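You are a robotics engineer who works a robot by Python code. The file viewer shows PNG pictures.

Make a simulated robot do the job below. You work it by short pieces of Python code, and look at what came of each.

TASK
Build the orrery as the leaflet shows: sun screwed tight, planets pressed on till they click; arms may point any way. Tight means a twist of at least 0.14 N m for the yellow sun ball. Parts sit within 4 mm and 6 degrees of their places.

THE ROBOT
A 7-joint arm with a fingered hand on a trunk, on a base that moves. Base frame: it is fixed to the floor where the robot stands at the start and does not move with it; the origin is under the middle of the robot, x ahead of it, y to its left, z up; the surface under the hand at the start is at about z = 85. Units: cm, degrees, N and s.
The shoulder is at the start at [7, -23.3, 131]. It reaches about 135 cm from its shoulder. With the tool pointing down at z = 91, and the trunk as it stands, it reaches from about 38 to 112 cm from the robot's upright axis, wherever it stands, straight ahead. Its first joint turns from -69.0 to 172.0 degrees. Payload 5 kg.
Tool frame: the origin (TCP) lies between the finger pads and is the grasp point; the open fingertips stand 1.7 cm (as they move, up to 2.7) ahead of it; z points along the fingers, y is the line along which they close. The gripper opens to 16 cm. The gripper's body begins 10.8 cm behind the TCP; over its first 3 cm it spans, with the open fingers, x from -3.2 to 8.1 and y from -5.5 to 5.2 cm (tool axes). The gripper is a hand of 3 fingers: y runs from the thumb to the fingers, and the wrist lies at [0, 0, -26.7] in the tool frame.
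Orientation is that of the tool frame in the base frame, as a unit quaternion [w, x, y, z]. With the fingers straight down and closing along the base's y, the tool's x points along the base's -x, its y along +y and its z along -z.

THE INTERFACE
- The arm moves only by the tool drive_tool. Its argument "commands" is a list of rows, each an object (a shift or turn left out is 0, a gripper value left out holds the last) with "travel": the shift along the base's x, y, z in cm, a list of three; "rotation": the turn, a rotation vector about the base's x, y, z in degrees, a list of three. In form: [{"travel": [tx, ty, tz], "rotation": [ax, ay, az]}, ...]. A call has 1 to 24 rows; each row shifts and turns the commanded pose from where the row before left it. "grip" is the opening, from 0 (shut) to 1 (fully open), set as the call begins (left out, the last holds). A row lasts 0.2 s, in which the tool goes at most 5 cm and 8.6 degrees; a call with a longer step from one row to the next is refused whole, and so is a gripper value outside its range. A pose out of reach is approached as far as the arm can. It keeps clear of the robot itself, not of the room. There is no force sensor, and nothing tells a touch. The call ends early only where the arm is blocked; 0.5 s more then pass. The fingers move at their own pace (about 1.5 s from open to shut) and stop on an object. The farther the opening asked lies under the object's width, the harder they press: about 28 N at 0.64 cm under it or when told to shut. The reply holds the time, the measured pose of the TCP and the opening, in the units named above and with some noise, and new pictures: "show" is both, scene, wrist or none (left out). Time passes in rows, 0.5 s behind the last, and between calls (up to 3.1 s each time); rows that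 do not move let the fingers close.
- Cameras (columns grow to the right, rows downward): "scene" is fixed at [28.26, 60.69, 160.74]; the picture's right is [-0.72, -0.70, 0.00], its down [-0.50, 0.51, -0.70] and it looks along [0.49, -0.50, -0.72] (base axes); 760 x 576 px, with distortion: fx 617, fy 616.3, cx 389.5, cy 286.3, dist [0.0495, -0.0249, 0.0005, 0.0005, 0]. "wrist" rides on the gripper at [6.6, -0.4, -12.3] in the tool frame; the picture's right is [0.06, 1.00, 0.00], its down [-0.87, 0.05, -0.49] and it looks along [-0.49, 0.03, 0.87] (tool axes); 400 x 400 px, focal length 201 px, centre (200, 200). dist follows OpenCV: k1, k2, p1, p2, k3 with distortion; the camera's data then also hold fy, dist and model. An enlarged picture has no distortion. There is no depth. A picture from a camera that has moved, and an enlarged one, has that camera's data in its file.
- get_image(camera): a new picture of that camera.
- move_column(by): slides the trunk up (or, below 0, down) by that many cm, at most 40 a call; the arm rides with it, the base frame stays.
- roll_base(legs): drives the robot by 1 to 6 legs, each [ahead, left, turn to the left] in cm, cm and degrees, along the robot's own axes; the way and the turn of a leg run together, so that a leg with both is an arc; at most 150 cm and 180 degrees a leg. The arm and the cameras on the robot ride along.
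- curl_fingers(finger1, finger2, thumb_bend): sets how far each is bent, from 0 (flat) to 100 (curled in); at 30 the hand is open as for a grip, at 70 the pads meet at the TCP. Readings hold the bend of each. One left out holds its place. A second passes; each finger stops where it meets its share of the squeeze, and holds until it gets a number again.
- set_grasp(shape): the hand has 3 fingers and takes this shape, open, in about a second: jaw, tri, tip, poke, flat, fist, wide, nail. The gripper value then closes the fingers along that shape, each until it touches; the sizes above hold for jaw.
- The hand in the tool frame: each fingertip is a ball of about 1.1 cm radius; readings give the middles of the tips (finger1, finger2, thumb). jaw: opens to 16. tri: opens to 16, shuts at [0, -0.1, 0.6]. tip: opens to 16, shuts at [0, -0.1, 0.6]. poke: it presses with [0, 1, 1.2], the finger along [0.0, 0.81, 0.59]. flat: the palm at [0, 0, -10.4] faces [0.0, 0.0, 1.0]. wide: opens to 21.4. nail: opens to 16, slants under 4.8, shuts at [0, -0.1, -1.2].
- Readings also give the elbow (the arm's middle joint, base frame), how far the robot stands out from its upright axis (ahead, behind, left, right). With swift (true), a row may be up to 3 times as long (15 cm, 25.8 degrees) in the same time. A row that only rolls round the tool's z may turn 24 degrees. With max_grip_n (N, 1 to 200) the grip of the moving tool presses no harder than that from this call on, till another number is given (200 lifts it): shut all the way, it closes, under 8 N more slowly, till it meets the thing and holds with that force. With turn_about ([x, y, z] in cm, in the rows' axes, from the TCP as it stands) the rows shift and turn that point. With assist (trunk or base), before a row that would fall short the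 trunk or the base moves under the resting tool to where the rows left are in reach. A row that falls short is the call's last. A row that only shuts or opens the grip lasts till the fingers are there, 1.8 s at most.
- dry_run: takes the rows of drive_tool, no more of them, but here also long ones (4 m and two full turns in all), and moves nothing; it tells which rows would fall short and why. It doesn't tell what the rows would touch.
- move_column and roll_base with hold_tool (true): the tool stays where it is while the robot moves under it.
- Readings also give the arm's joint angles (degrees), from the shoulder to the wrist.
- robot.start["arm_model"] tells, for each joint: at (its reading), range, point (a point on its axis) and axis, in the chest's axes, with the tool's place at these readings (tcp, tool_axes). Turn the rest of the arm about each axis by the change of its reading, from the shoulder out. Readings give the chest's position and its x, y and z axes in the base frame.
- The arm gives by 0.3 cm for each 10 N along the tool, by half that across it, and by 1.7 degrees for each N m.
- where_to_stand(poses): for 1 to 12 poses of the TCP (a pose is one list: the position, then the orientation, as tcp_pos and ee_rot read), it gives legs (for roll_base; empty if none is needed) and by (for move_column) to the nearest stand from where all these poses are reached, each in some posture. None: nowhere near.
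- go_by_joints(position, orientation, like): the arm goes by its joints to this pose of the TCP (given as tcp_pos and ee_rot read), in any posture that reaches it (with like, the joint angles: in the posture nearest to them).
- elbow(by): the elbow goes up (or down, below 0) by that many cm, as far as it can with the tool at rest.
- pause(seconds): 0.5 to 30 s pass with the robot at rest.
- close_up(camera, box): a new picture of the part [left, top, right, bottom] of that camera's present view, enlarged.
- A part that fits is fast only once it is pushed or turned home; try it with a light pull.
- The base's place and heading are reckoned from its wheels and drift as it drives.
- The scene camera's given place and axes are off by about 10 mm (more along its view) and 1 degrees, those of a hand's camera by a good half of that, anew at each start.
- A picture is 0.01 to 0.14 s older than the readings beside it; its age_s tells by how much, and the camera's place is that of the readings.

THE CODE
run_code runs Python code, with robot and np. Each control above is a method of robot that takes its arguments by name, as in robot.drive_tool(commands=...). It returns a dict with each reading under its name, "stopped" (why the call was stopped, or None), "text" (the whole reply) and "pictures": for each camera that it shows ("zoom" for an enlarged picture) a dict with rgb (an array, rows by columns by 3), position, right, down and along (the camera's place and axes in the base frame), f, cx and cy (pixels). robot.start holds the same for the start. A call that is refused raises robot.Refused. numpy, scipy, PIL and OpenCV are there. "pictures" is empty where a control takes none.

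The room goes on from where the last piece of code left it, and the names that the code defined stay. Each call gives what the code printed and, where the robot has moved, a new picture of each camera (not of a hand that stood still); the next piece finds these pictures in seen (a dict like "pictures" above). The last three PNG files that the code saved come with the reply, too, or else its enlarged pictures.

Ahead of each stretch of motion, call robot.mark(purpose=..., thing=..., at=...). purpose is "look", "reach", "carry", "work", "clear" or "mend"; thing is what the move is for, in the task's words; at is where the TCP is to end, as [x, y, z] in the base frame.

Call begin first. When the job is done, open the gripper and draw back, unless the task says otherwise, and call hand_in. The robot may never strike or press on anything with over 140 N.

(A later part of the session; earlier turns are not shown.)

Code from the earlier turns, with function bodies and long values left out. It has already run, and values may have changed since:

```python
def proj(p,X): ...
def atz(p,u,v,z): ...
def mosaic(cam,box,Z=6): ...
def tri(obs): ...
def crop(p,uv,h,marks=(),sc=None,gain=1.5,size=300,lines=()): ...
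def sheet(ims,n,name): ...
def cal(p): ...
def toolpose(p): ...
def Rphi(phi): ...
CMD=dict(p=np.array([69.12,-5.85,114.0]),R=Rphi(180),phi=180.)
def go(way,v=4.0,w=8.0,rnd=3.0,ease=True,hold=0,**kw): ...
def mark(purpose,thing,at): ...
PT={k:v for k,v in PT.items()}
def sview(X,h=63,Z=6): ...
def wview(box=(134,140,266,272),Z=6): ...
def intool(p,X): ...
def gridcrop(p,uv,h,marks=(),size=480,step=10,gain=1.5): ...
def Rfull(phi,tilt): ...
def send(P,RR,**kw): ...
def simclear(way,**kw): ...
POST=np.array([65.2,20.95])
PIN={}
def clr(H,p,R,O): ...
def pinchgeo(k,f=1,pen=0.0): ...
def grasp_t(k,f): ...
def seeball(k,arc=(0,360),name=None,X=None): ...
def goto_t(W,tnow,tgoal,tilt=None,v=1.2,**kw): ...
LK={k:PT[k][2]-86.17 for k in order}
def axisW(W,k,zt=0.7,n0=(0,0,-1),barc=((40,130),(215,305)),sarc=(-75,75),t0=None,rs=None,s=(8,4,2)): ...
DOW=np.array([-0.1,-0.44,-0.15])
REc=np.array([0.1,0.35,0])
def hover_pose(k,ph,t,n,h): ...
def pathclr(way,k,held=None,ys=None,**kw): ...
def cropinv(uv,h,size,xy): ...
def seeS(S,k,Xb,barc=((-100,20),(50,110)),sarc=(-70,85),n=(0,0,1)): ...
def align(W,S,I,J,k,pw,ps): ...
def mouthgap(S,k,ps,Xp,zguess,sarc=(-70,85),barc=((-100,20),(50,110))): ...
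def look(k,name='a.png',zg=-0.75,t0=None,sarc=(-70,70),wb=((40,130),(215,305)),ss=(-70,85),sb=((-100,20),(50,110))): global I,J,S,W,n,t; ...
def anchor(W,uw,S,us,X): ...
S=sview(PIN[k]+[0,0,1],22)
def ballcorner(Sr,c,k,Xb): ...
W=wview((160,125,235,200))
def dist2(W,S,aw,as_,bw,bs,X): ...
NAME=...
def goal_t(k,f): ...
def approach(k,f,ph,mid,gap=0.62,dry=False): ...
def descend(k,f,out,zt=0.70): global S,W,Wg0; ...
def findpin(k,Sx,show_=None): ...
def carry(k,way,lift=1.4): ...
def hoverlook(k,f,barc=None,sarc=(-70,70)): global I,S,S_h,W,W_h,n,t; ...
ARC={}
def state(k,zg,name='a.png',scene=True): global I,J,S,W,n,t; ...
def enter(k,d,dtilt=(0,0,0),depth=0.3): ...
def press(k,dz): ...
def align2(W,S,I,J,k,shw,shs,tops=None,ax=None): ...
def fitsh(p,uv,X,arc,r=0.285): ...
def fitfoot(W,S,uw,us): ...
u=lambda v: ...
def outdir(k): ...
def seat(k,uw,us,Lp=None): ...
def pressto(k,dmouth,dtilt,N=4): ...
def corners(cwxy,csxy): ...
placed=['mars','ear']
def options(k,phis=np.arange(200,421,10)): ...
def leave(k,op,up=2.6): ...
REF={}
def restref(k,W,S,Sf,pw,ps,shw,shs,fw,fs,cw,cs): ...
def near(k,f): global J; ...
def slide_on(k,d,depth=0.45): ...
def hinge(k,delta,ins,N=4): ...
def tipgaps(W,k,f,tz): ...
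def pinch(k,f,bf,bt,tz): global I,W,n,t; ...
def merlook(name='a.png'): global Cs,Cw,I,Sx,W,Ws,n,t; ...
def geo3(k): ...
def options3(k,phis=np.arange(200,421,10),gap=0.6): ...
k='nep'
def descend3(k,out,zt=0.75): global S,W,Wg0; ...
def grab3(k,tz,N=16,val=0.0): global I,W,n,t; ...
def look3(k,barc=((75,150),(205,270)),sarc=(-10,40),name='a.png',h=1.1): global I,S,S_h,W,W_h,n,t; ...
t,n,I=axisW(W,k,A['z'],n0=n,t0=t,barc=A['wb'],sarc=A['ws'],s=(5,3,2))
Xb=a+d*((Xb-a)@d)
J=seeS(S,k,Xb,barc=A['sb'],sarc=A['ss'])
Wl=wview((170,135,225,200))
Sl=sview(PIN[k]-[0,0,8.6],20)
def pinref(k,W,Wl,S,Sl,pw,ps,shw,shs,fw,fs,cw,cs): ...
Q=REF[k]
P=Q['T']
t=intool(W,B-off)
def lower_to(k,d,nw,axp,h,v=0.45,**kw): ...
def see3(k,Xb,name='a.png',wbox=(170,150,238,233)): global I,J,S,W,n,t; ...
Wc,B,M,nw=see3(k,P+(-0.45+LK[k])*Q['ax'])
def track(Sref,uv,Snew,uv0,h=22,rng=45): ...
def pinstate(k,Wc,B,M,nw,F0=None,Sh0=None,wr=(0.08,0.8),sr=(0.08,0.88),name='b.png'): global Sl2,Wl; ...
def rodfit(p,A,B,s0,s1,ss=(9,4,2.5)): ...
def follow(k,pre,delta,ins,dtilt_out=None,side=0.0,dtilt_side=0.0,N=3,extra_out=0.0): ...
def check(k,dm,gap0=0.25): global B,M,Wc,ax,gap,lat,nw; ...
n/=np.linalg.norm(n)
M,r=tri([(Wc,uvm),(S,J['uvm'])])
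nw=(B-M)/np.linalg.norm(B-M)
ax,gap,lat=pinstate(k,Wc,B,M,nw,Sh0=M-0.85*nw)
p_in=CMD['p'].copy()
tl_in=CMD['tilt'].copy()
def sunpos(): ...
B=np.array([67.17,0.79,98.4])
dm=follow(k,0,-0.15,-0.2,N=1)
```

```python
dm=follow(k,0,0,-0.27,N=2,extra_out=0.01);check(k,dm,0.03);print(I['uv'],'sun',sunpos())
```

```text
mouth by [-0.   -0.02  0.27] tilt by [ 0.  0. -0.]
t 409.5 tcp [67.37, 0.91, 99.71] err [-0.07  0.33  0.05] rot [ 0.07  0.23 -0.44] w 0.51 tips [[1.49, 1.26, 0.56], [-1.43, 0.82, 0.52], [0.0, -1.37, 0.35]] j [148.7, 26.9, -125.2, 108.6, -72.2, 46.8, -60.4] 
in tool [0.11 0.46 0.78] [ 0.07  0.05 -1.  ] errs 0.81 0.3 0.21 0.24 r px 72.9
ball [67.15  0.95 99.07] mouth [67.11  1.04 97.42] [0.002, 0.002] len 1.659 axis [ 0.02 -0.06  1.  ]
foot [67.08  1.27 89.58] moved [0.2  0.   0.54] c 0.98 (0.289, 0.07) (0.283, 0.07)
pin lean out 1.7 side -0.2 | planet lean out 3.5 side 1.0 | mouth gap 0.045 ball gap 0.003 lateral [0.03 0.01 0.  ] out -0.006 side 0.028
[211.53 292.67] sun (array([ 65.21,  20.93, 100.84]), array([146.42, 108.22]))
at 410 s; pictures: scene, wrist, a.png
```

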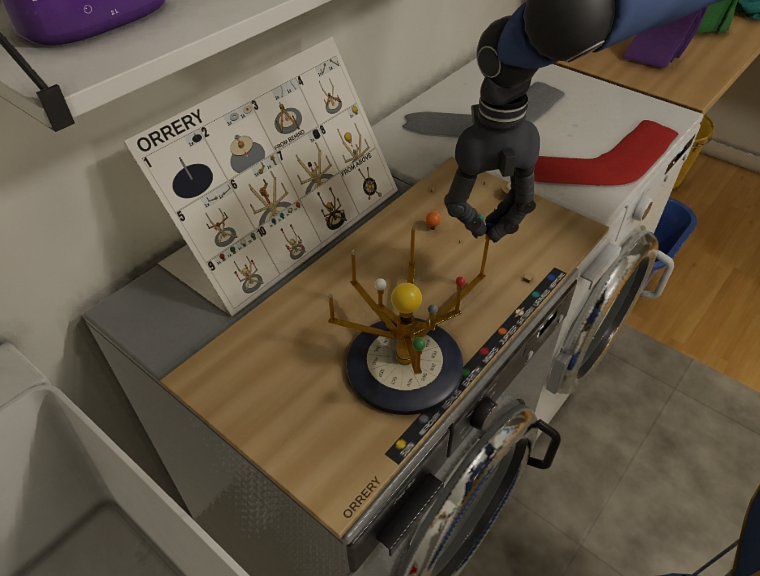

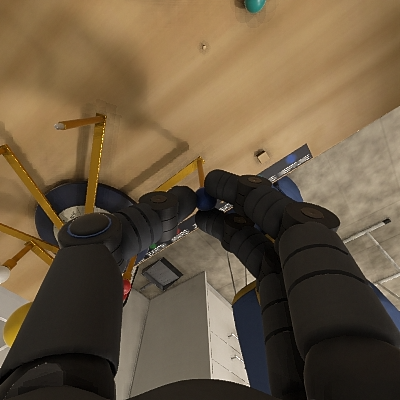

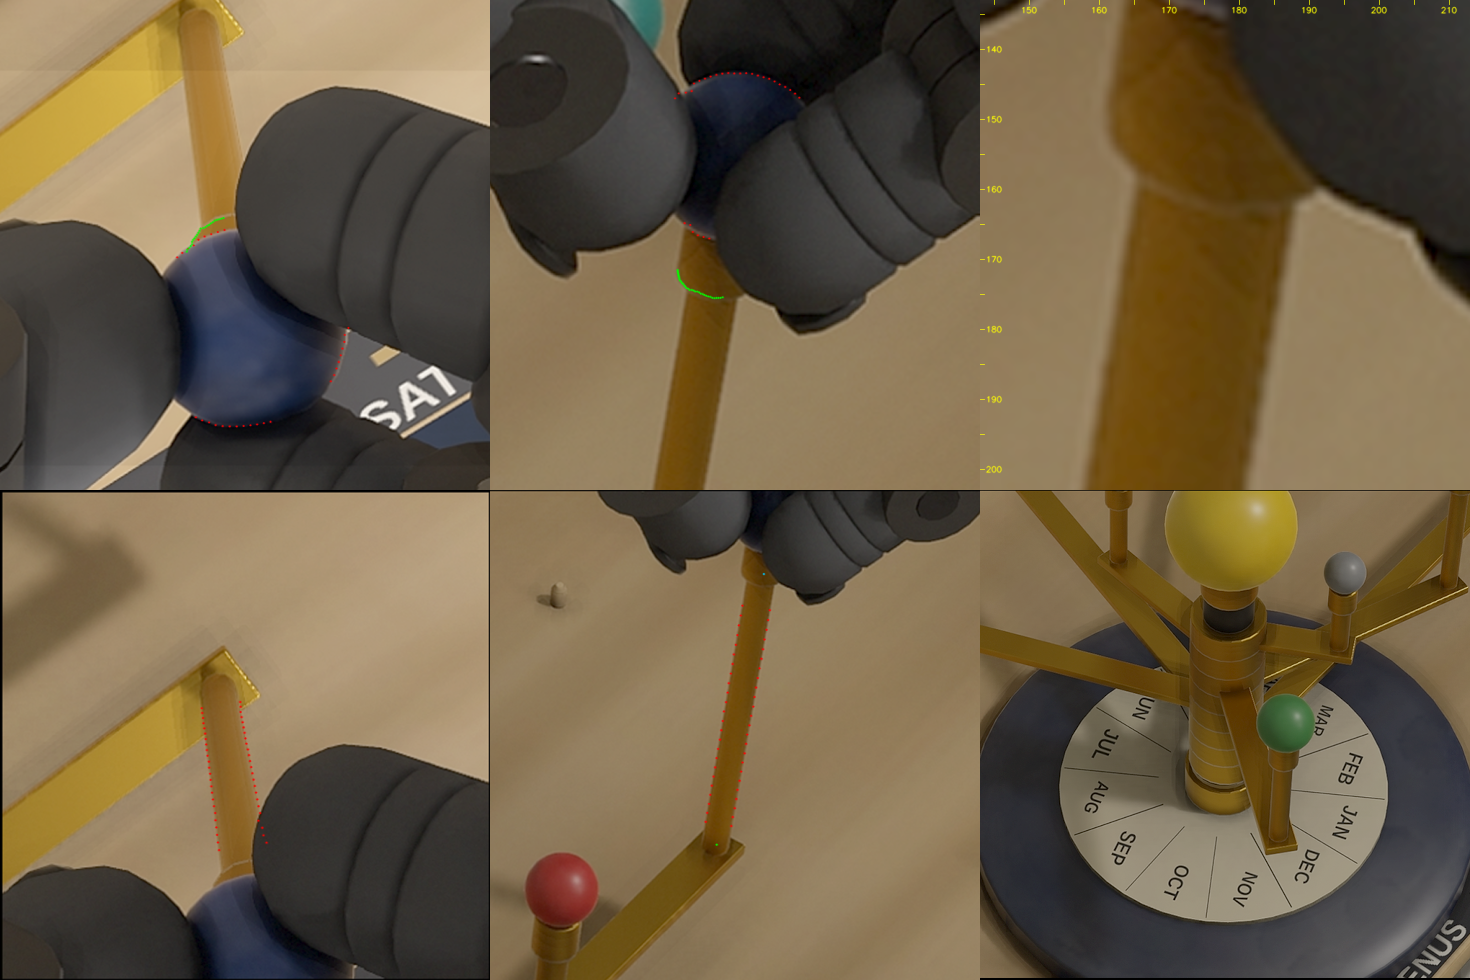

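```python
placed.append('nep');board=['ura','sat','jup'];PIN['nep']=REF['nep']['T']+[0.05,-0.05,-0.15]
options3('ura')
ph=335;tg,s=geo3('ura');pg=PT['ura']+DOW-Rphi(ph)@tg;tl=-REc
p0=CMD['p'].copy();t0=CMD['tilt'].copy();CMD['p']=p0+[0,0,2.0]
way=[(p0+[3.5,-4,3.0],329,tl),(pg+[0,0,7.5],ph,tl),(pg+[0,0,2.2],ph,tl)]
yo=2.23;print(pathclr(way,'ura',ys=(yo,yo,-yo-.1),v=4,rnd=2.5));simclear(way+[(pg,ph,tl)],v=4,rnd=2.5)
CMD['p']=p0
```

```text
200  210  220  230  240  250  260  270  280  290  300  310  320  330  340  350  360  370  380  390  400  410  420
pick   3.1  3.7  4.3  4.6  5.0  4.9  4.2  3.6  3.0  2.6  2.3  2.1  2.0  2.1  2.4  2.7  3.2  3.8  3.7  3.7  3.9  4.1  4.2
place  5.1  5.4  5.8  6.4  6.8  6.2  5.7  5.3  5.0  5.0  5.2  5.1  5.0  5.0  4.9  4.9  5.1  5.5  6.0  6.4  7.0  7.7  7.5
clearance [1.6 2.6 5.1 7.5 5.8 4.  3.4]
1.6222462675646683
shelf room min 11.86 end 15.46 [ 143.   35. -137.  107.  -67.   36.  -81.]
at 410 s; pictures: none, as the robot has not moved
```

```python
mark('clear',NAME['nep'],CMD['p']+[0,0,1.5])
follow('nep',0,0.15,0.72,N=2)
p0=CMD['p'].copy();send([p0,p0+[0,0,0.3],p0+[0,0,1.4],p0+[0.2,-0.3,2.8]],[CMD['R']]*4,grip=0.14)
k='ura';way=[(p0+[3.5,-4,3.7],329,tl),(pg+[0,0,7.5],ph,tl),(pg+[0,0,2.2],ph,tl)]
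c=pathclr(way,k,v=4,rnd=2.5);s_=simclear(way,v=4,rnd=2.5)
if c>0.8 and s_>2.2:
    mark('reach',NAME[k],pg);go(way,v=4,rnd=2.5,max_grip_n=11)
    out=seeball(k)
    Sx=sview(PIN['nep']-[0,0,3],40)
    sheet([crop(out[0],out[3],220,size=700),crop(Sx,proj(Sx,PIN['nep']-[0,0,3])[0],180,size=700)],2,'a.png')
```

```text
mouth by [ 0.    0.   -0.77] tilt by [ 0.1  0.  -0. ]
t 410.2 tcp [67.5, 0.75, 99.11] err [0.06 0.17 0.22] rot [-0.3   0.28 -0.33] w 0.49 tips [[1.49, 1.26, 0.56], [-1.43, 0.82, 0.52], [0.0, -1.37, 0.35]] j [148.3, 27.1, -125.1, 109.1, -72.0, 46.2, -59.9] 
t 412.3 tcp [67.82, 0.42, 101.81] err [0.18 0.14 0.12] rot [-0.3   0.28 -0.33] w 2.24 tips [[1.53, 2.16, 0.65], [-1.52, 2.24, 0.56], [-0.02, -2.29, 0.56]] j [150.2, 26.3, -126.0, 106.9, -73.3, 48.7, -62.7] 
clearance [1.7 2.8 5.3 7.6 5.7 4.1 3.4]
shelf room min 12.03 end 14.08 [ 145.   34. -137.  106.  -68.   38.  -81.]
t 414.2 tcp [77.35, -10.86, 90.76] err [-0.01  0.05  0.1 ] rot [-0.04  0.26 -0.29] w 2.24 tips [[1.53, 2.16, 0.65], [-1.52, 2.24, 0.56], [-0.02, -2.29, 0.56]] j [144.4, 34.3, -135.9, 105.5, -69.6, 37.8, -81.6] 
ura in tool by z [-0.03  0.19  2.97] by size [-0.04  0.19  3.  ] e 0.29
at 414 s; pictures: scene, wrist, a.png
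```

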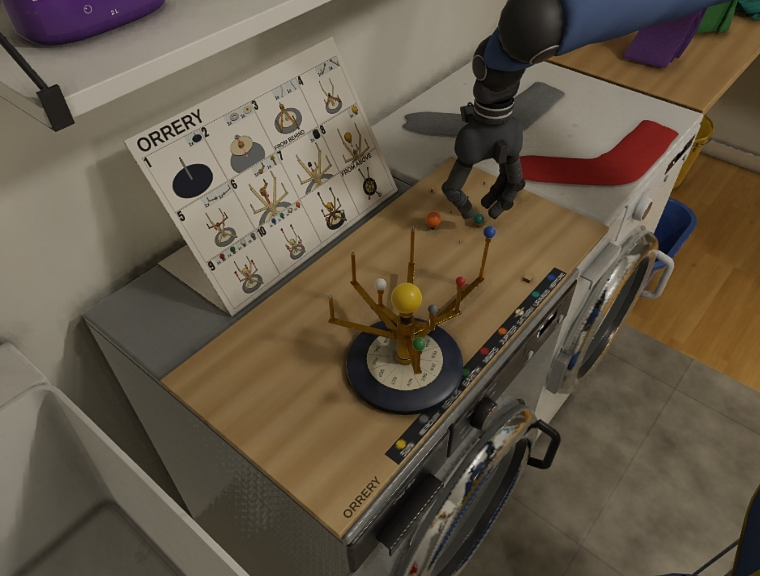

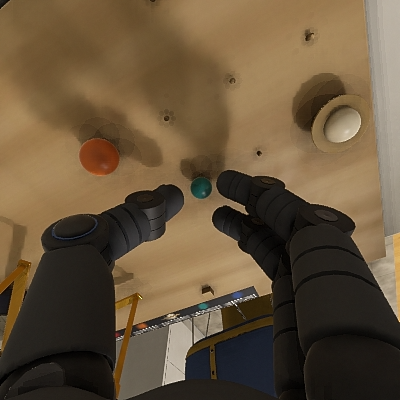

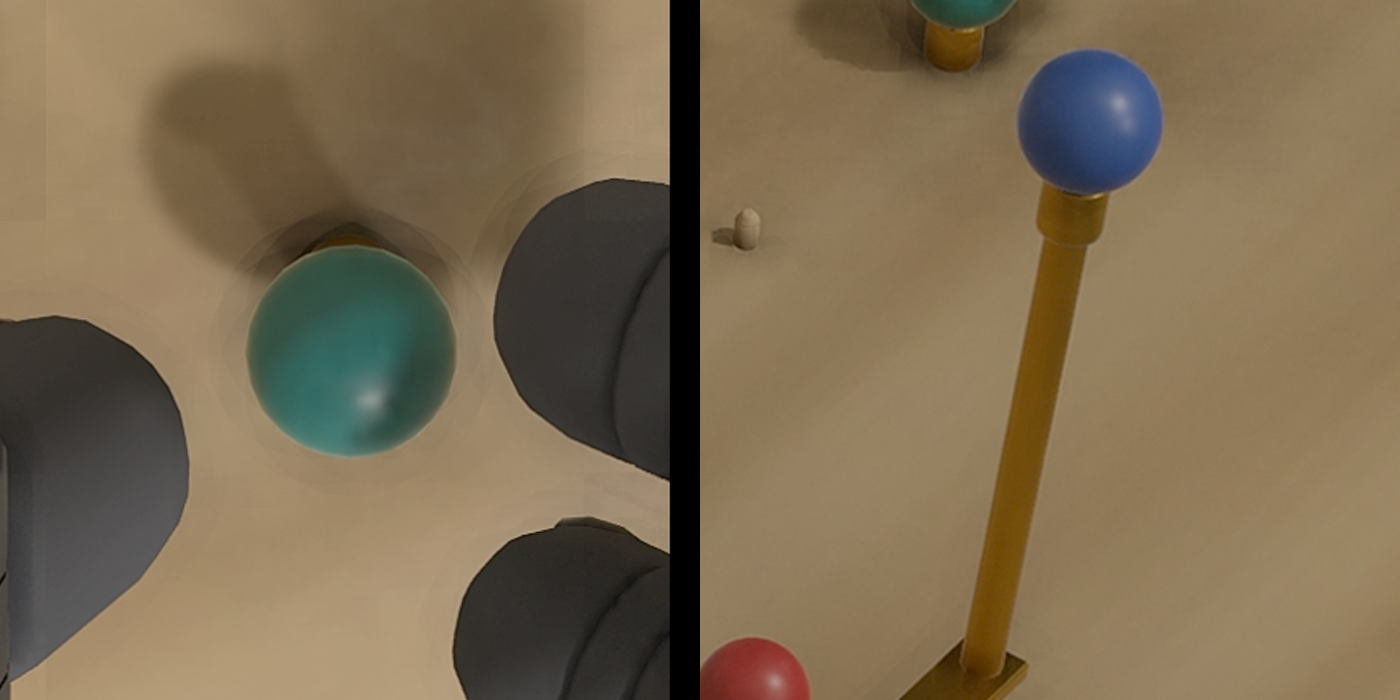

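```python
LK['ura']=1.70
tz=descend3(k,out)
```

```text
move [ 0.06  0.21 -2.23]
t 415.5 tcp [77.57, -10.5, 88.66] err [0.15 0.2  0.23] rot [-0.04  0.26 -0.41] w 2.24 tips [[1.53, 2.16, 0.65], [-1.52, 2.24, 0.56], [-0.02, -2.29, 0.56]] j [142.6, 34.7, -135.5, 106.4, -68.6, 35.9, -80.3] 
ura in tool by z [0.05 0.61 0.63] by size [0.06 0.61 0.61] e 0.31
goal [0.01 0.4  0.75]
thumb [-0.02 -2.29  0.56] 0.36951157422070224
f1 [1.5  2.21 0.65] 0.43962747940105373
f2 [-1.48  2.12  0.56] 0.34887700275388056
at 416 s; pictures: scene, wrist, a.png
```

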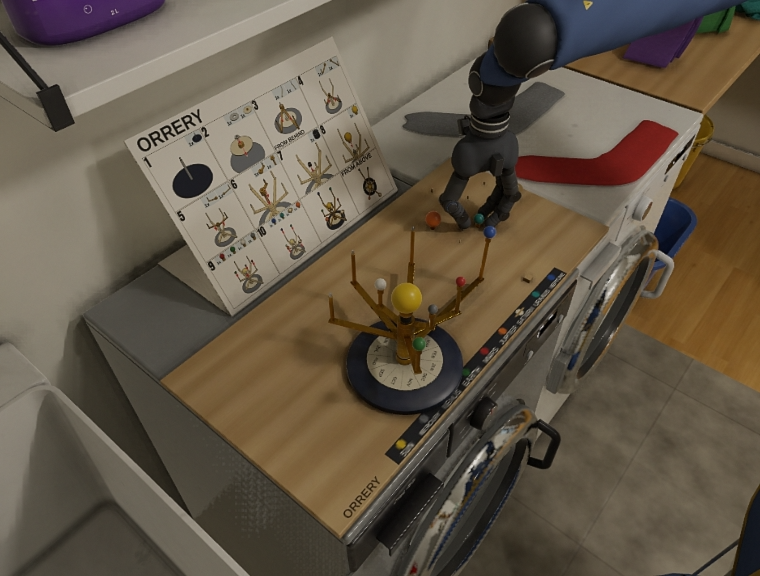

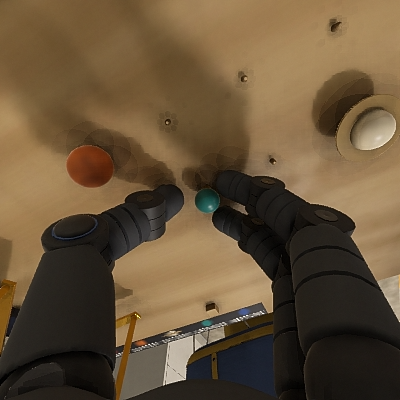

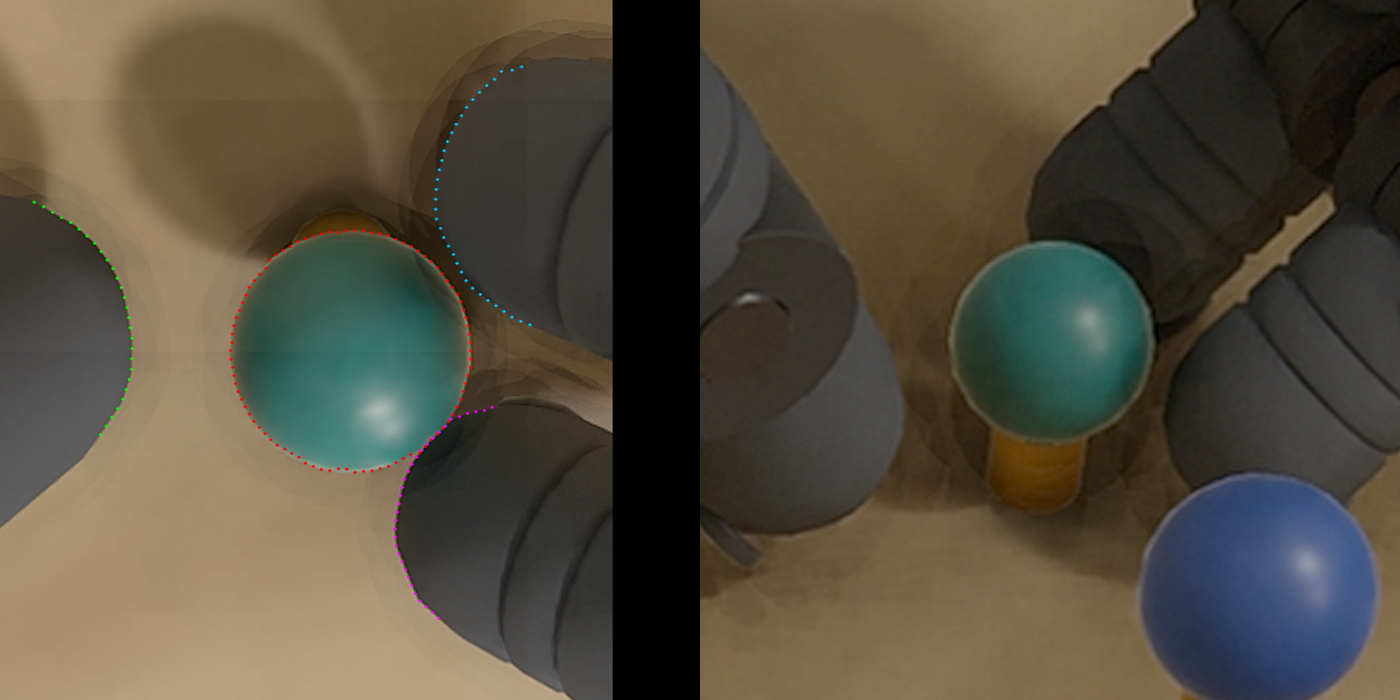

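```python
goto_t(W,tz,np.array([0.02,0.41,0.72]))
W,tz,ts,uv=seeball(k);Wg0=W
if abs(tz[1]-0.41)<0.11:
    grab3(k,tz,N=11)
```

```text
move [-0.06 -0.19  0.09]
t 416.0 tcp [77.38, -10.77, 88.62] err [0.02 0.12 0.09] rot [-0.04  0.26 -0.29] w 2.24 tips [[1.53, 2.16, 0.65], [-1.52, 2.24, 0.56], [-0.02, -2.29, 0.56]] j [142.8, 34.9, -135.6, 106.5, -68.7, 35.9, -80.4] 
ura in tool by z [0.02 0.38 0.85] by size [0.08 0.38 0.73] e 0.3
before [0.02 0.38 0.85] [ 0.01  0.01 -1.  ] 0.25 [265.15 386.11] 74.8719167881983
t 417.1 tcp [77.39, -10.76, 88.63] err [0.03 0.13 0.1 ] rot [-0.04  0.26 -0.41] w 0.69 tips [[1.37, 1.59, 0.6], [-1.5, 1.2, 0.56], [-0.03, -1.39, 0.51]] j [142.8, 34.8, -135.6, 106.5, -68.7, 35.9, -80.4] 
after [0.02 0.52 0.85] [ 0.01  0.05 -1.  ] 0.28 0.41 75.83655579277817
at 418 s; pictures: scene, wrist, a.png
```

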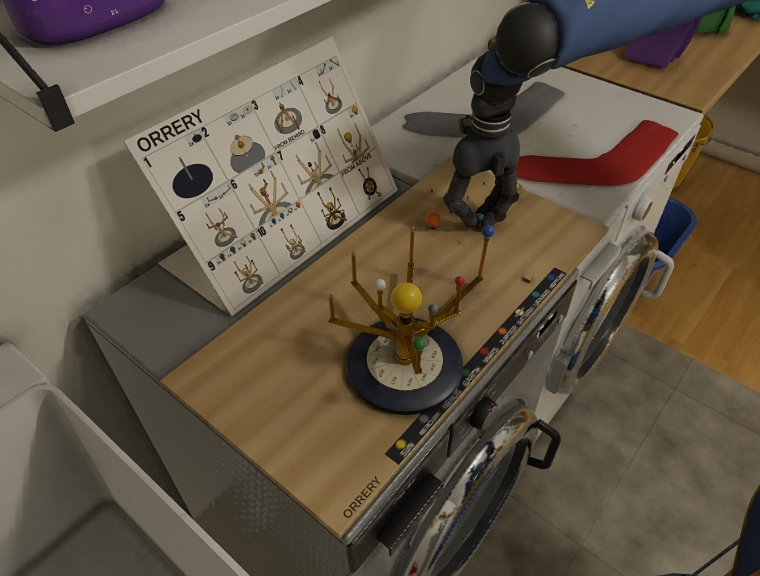

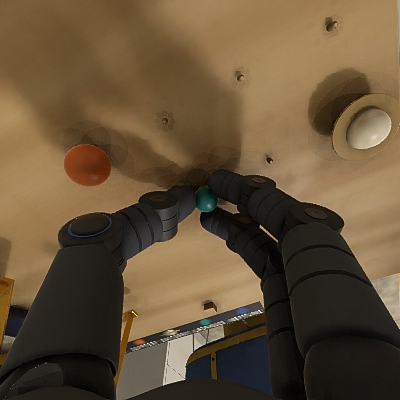

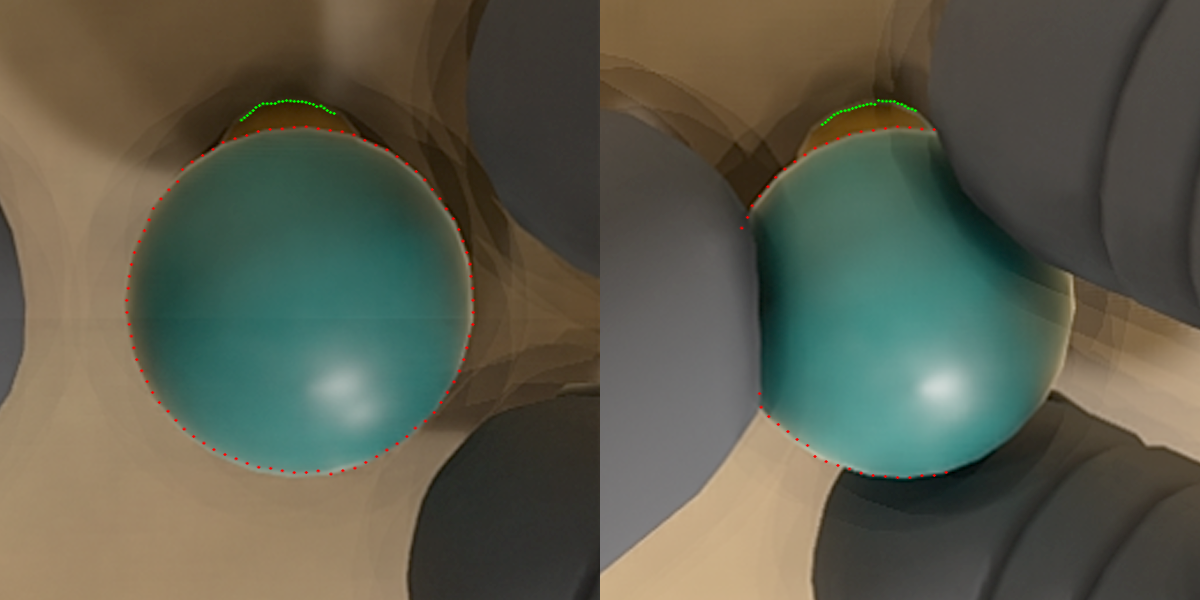

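```python
Sx=cal(mosaic('scene',[310,210,510,420]))
for kk in('ura','sat','jup'):
    uv,c=findpin(kk,Sx);PIN[kk]=atz(Sx,*uv,PIN[kk][2]);print(kk,uv,round(c,2),PIN[kk],np.linalg.norm(PIN[kk][:2]-POST))
t[2]=0.8
ph=335;ph0=CMD['phi'];eo=outdir(k)
axg=np.array([0,0,1.])+0.05*eo
phov,tl=hover_pose(k,ph,t,n,1.0);tm=t-LK[k]*n;m=phov+Rfull(ph,tl)@tm;tl=tl+np.degrees(np.cross([0,0,1.],axg));phov=m-Rfull(ph,tl)@tm
p0=CMD['p'].copy();print(phov,tl)
way=[(p0+[0,1.5,7.5],ph,CMD['tilt']),(phov+[0.2,-4.5,2.0],ph,tl),(phov+[0,0,1.2],ph,tl),(phov,ph,tl)]
CMD['p']=p0+[0,0,1.4];c=pathclr(way,k,held=t,v=4,rnd=2.0);s_=simclear(way,v=4,rnd=2.0);CMD['p']=p0
if c>0.5 and s_>2.2:
    carry(k,way);pw0,ps0=look3(k,barc=((0,35),(75,122),(226,270)),sarc=(0,70),h=1.0)
```

```text
ura [615.36 102.28] 0.85 [76.82  7.38 97.6 ] 17.865033613045227
sat [258.77 242.07] 0.98 [79.54 17.33 97.5 ] 14.795012243369312
jup [122.2 496.2] 0.93 [75.28 25.54 97.75] 11.077102937591278
[ 77.01   7.36 100.93] [-0.72  2.23  0.  ]
clearance [3.7 4.9 6.5 7.1 6.6 6.6 7.2 7.2]
shelf room min 8.0 end 8.03 [ 143.   16. -129.   89.  -74.   52.  -81.]
t 420.9 tcp [77.09, 7.56, 101.08] err [0.08 0.2  0.15] rot [-0.38  0.24 -0.18] w 0.69 tips [[1.37, 1.59, 0.6], [-1.5, 1.2, 0.56], [-0.07, -1.26, 0.41]] j [144.3, 15.2, -131.5, 89.5, -71.8, 53.7, -79.7] 
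[0.04 0.51 0.8 ] [ 0.01  0.06 -1.  ] 0.4 0.2
at 421 s; pictures: scene, wrist, a.png
```

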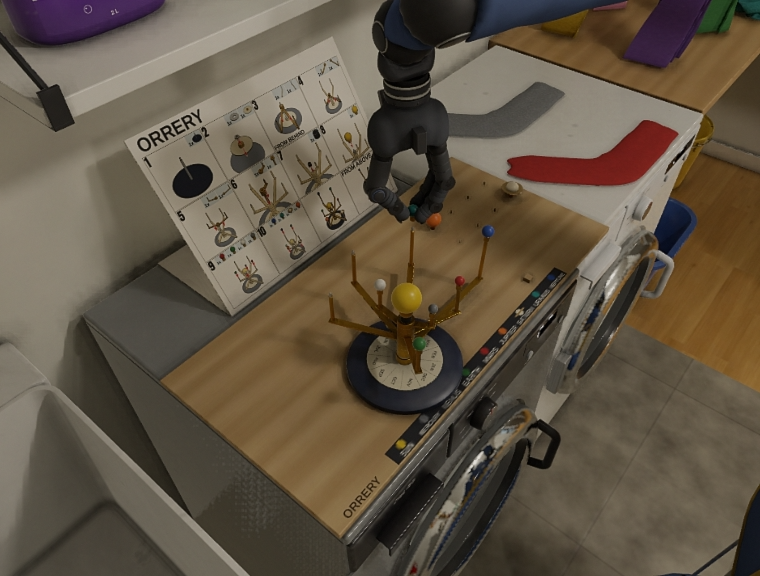

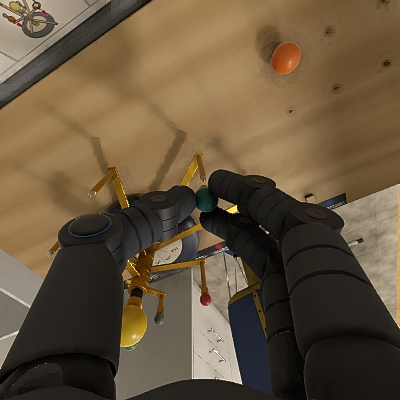

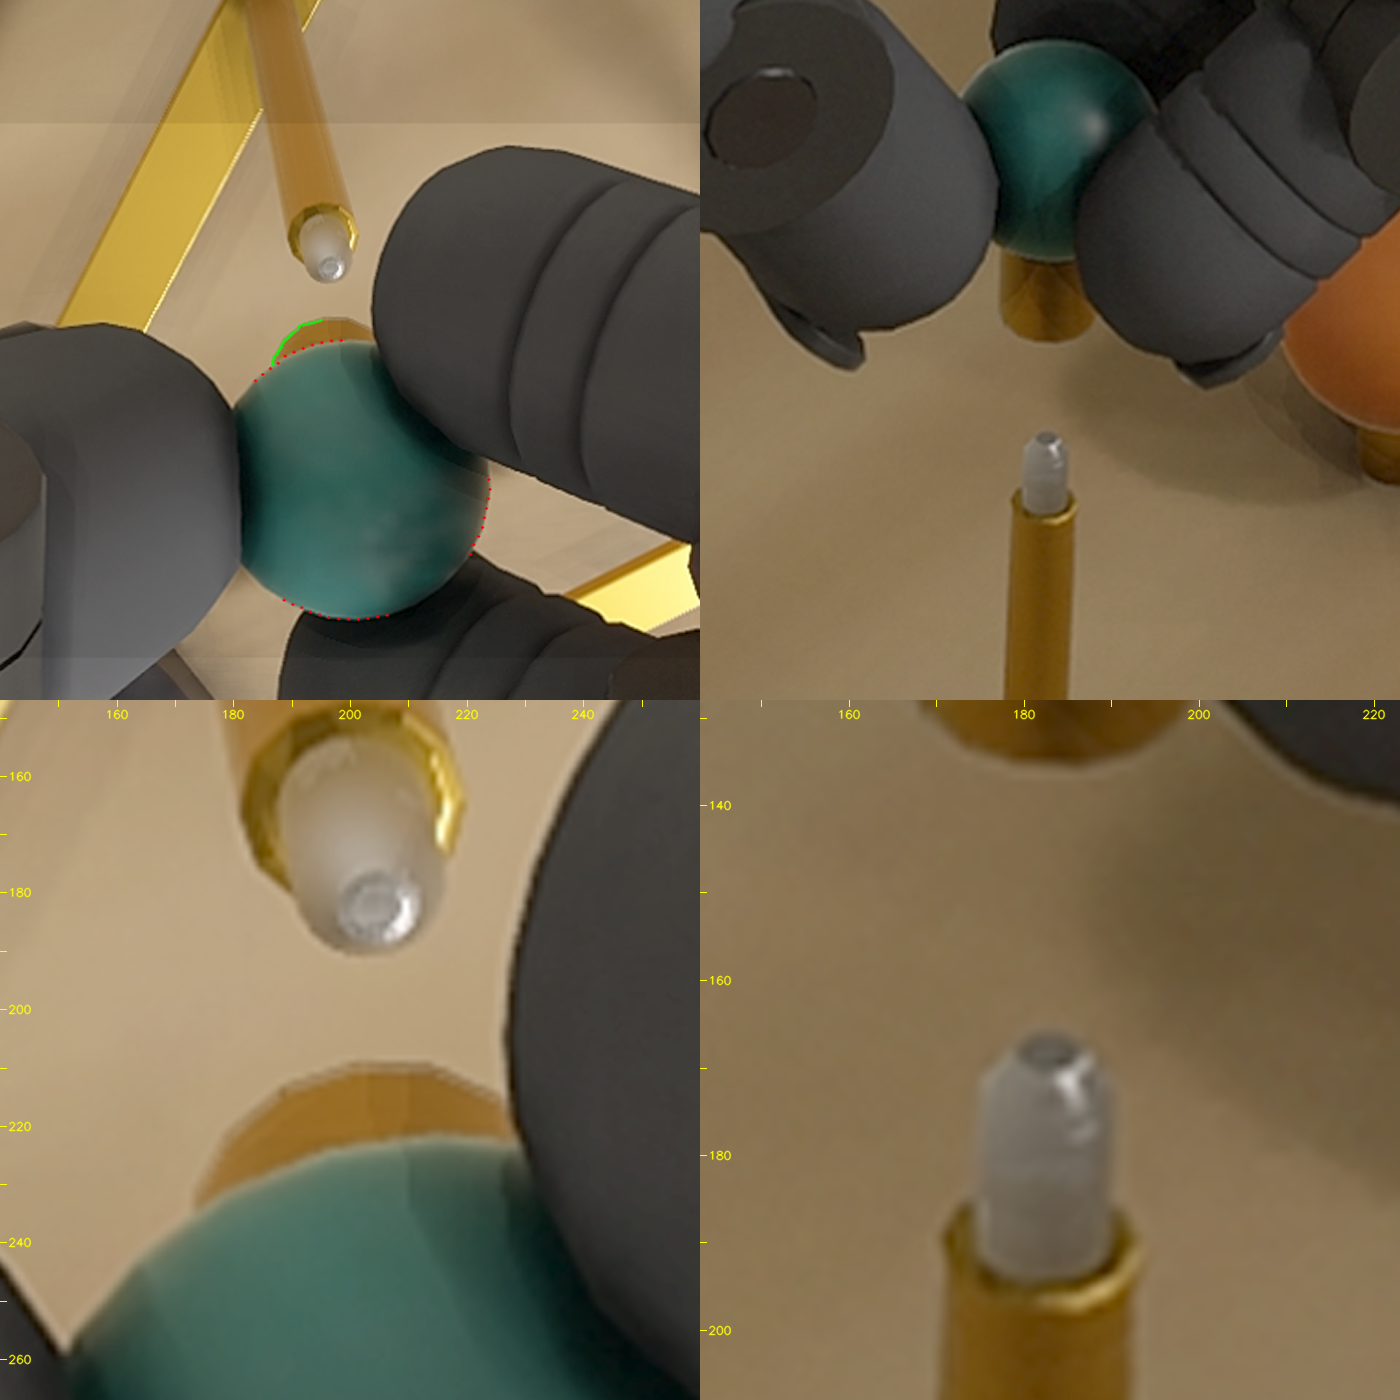

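```python
ARC['ura']=dict(z=0.8,wb=((0,35),(75,130),(220,278)),ws=(-35,65),sb=((-150,-35),(85,120)),ss=(-85,55))
def footlook(k,Lp):
    global Wl,Sl,t,n,I,J,Xb
    A=ARC[k];t,n,I=axisW(W,k,A['z'],n0=n,t0=t,barc=A['wb'],sarc=A['ws'],s=(5,3,2));print(t,n,I['e'],I['es'],I['al']*W['f'])
    o,R=toolpose(W);Xb=o+R@t+[-0.05,0.38,0]
    J=seeS(S,k,Xb,barc=A['sb'],sarc=A['ss'],n=R@n);print(J['e'],J['es'])
    Fg=PIN[k]-[0,0,Lp]-0.05*Lp*outdir(k)
    Wl=wview((170,135,236,201));Sl=sview(Fg,20)
    sheet([crop(W,I['uv'],130,[I['E'],I['Es']],size=600),crop(S,J['uv']+[0,25],80,[J['E'],J['Es']],size=600),gridcrop(Wl,proj(Wl,Fg-[0,0.35,0])[0],45,size=600,step=5),gridcrop(Sl,proj(Sl,Fg)[0],35,size=600,step=5)],2,'a.png')
footlook(k,7.8)
```

```text
[0.04 0.52 0.8 ] [ 0.    0.05 -1.  ] 0.47 0.29 75.3696473333446
0.37 0.22
at 421 s; pictures: a.png
```

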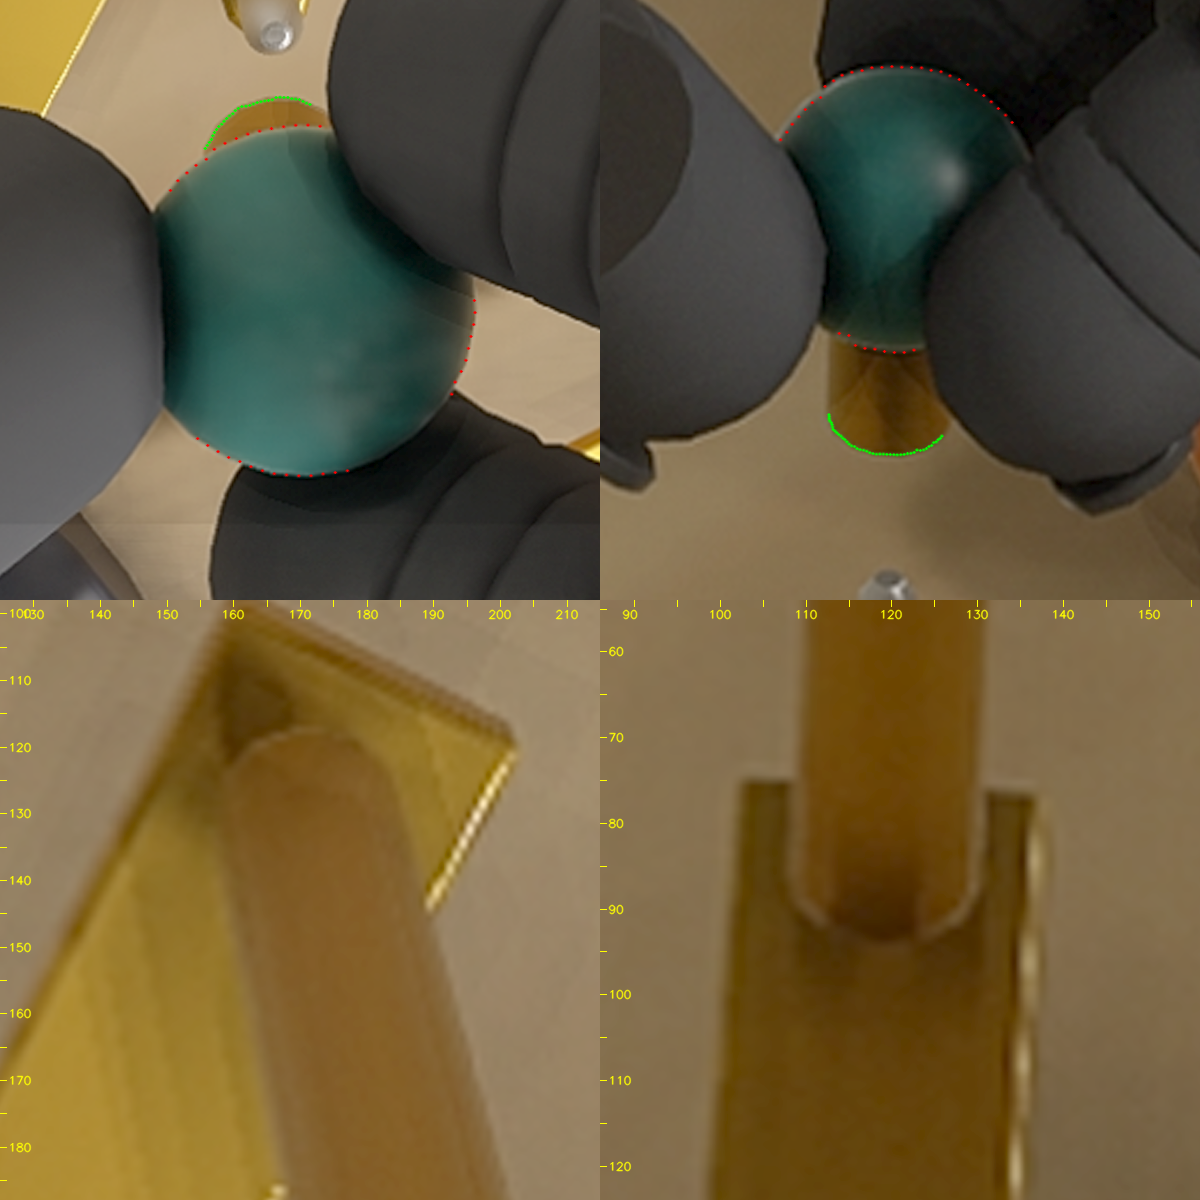

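```python
def setup(k,pw,ps,shw,shs,fw,fs,cw,cs):
    global Wc,Q,P,B,M,nw,t,n
    Wc=pinref(k,W,Wl,S,Sl,pw,ps,shw,shs,fw,fs,cw,cs);Q=REF[k];P=Q['T'];Q['Sl']=Sl;Q['fs']=np.array(fs,float);Q['now']=(Q['F'],Q['Sh'])
    B,r1=tri([(Wc,I['uv']),(S,J['uv'])]);M,r2=tri([(Wc,I['uvm']),(S,J['uvm'])]);nw=(B-M)/np.linalg.norm(B-M)
    print('ball',B,r1,'mouth',M,r2,'len',np.linalg.norm(B-M),'axis',nw,'mouth-top',M-P)
    off=Wc['position']-W['position'];t=intool(W,B-off);n=toolpose(W)[1].T@nw;print('in tool',t,n);ARC[k]['z']=float(t[2]);PIN[k]=P.copy()
setup(k,(204.3,182.3),(182.7,168.3),(200.5,165),(182,190.3),(171.3,130),(119.3,86),(202,121),(137.3,77))
if np.linalg.norm((M-P)[:2])<0.6 and abs(np.linalg.norm(B-M)-LK[k])<0.08:
    mark('carry',NAME[k],CMD['p']-(M-P)-[0,0,0.7]);d0=M-P;lower_to(k,d0,nw,Q['ax'],0.32)
    B=P+(0.32+LK[k])*Q['ax'];check(k,np.zeros(3),1.04)
```

```text
tip by kinematics [77.03  7.19 97.35] [0.013, 0.013] by arm length [76.82  7.38 97.6 ]
T [76.93  7.28 97.47] F [76.66  7.66 89.87] [0.001, 0.001] E [76.59  7.02 89.82] [0.003, 0.003] axis [ 0.04 -0.05  1.  ] pin 6.904 tip 0.711 camera offset [-0.14  0.46  0.12]
ball [ 76.9    7.32 100.76] [0.015, 0.015] mouth [76.85  7.38 99.05] [0.008, 0.008] len 1.7042102988297279 axis [ 0.03 -0.04  1.  ] mouth-top [-0.08  0.1   1.58]
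in tool [0.14 0.52 0.6 ] [ 0.01  0.05 -1.  ]
tilt by [0.61 0.25 0.  ]
t 422.5 tcp [77.13, 7.34, 99.8] err [0.01 0.12 0.12] rot [-0.14  0.15 -0.32] w 0.69 tips [[1.37, 1.59, 0.6], [-1.5, 1.2, 0.56], [-0.07, -1.26, 0.41]] j [143.3, 16.5, -130.6, 90.7, -70.8, 52.2, -78.2] 
in tool [0.15 0.5  0.6 ] [ 0.03  0.06 -1.  ] errs 0.58 0.27 0.35 0.19 r px 75.3
ball [76.98  7.26 99.41] mouth [76.91  7.36 97.73] [0.006, 0.006] len 1.692 axis [ 0.04 -0.06  1.  ]
foot [76.69  7.63 89.84] moved [ 0.03 -0.03 -0.04] c 0.98 (0.283, 0.15) (0.285, 0.09)
pin lean out 3.4 side -0.4 | planet lean out 4.3 side -0.5 | mouth gap 0.990 ball gap 0.982 lateral [-0.04  0.13  0.01] out -0.122 side 0.053
at 423 s; pictures: scene, wrist, a.png
```

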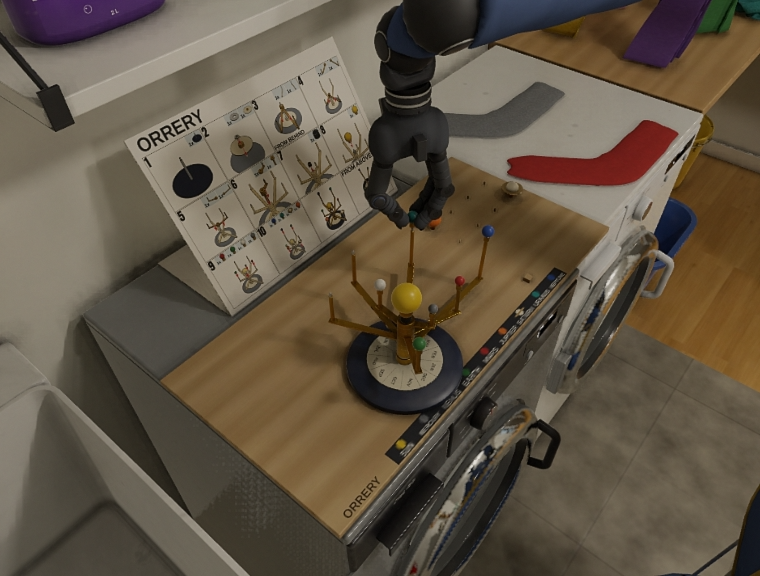

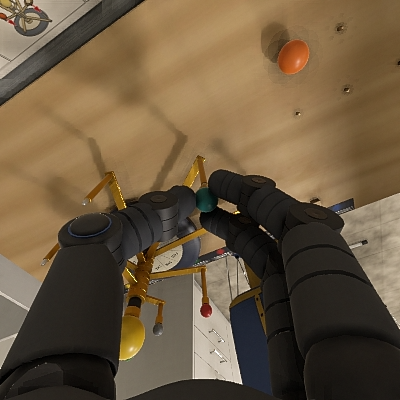

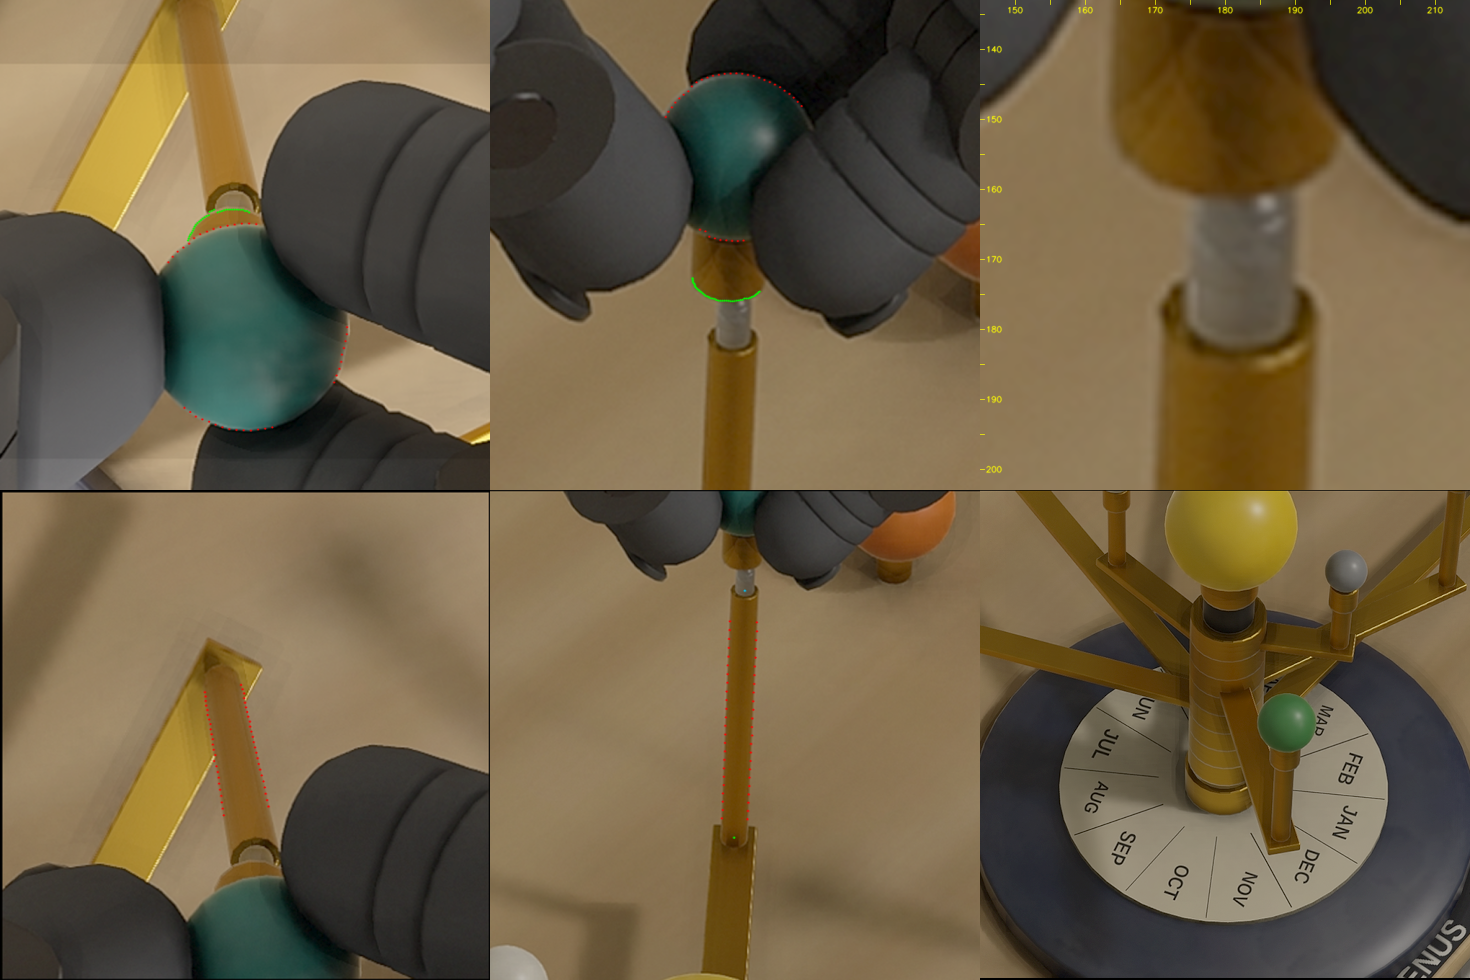

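```python
def enter2(k,depth):
    p=CMD['p']-0.95*lat;mark('work',NAME[k],p-(gap+1.0)*ax);tot=gap-depth
    send([p-0.05*ax,p-0.35*tot*ax,p-0.7*tot*ax,p-tot*ax],[CMD['R']]*4);check(k,-0.95*lat-tot*ax,depth);print(I['uv'])
print(I['uv']);enter2(k,0.35)
```

```text
[215.51 297.21]
t 423.7 tcp [77.11, 7.33, 99.14] err [-0.02  0.19  0.11] rot [-0.14  0.15 -0.32] w 0.69 tips [[1.37, 1.59, 0.6], [-1.5, 1.2, 0.56], [-0.07, -1.26, 0.41]] j [142.9, 16.9, -130.4, 91.2, -70.5, 51.5, -77.7] 
in tool [0.15 0.49 0.6 ] [ 0.03  0.05 -1.  ] errs 0.58 0.27 0.37 0.22 r px 75.2
ball [77.    7.17 98.76] mouth [76.93  7.28 97.08] [0.013, 0.013] len 1.683 axis [ 0.04 -0.06  1.  ]
foot [76.73  7.6  89.73] moved [ 0.07 -0.06 -0.15] c 0.97 (0.282, 0.16) (0.285, 0.06)
pin lean out 3.5 side -0.6 | planet lean out 4.3 side -0.4 | mouth gap 0.460 ball gap 0.442 lateral [-0.04  0.06  0.01] out -0.075 side 0.007
[214.97 297.26]
at 424 s; pictures: scene, wrist, a.png
```

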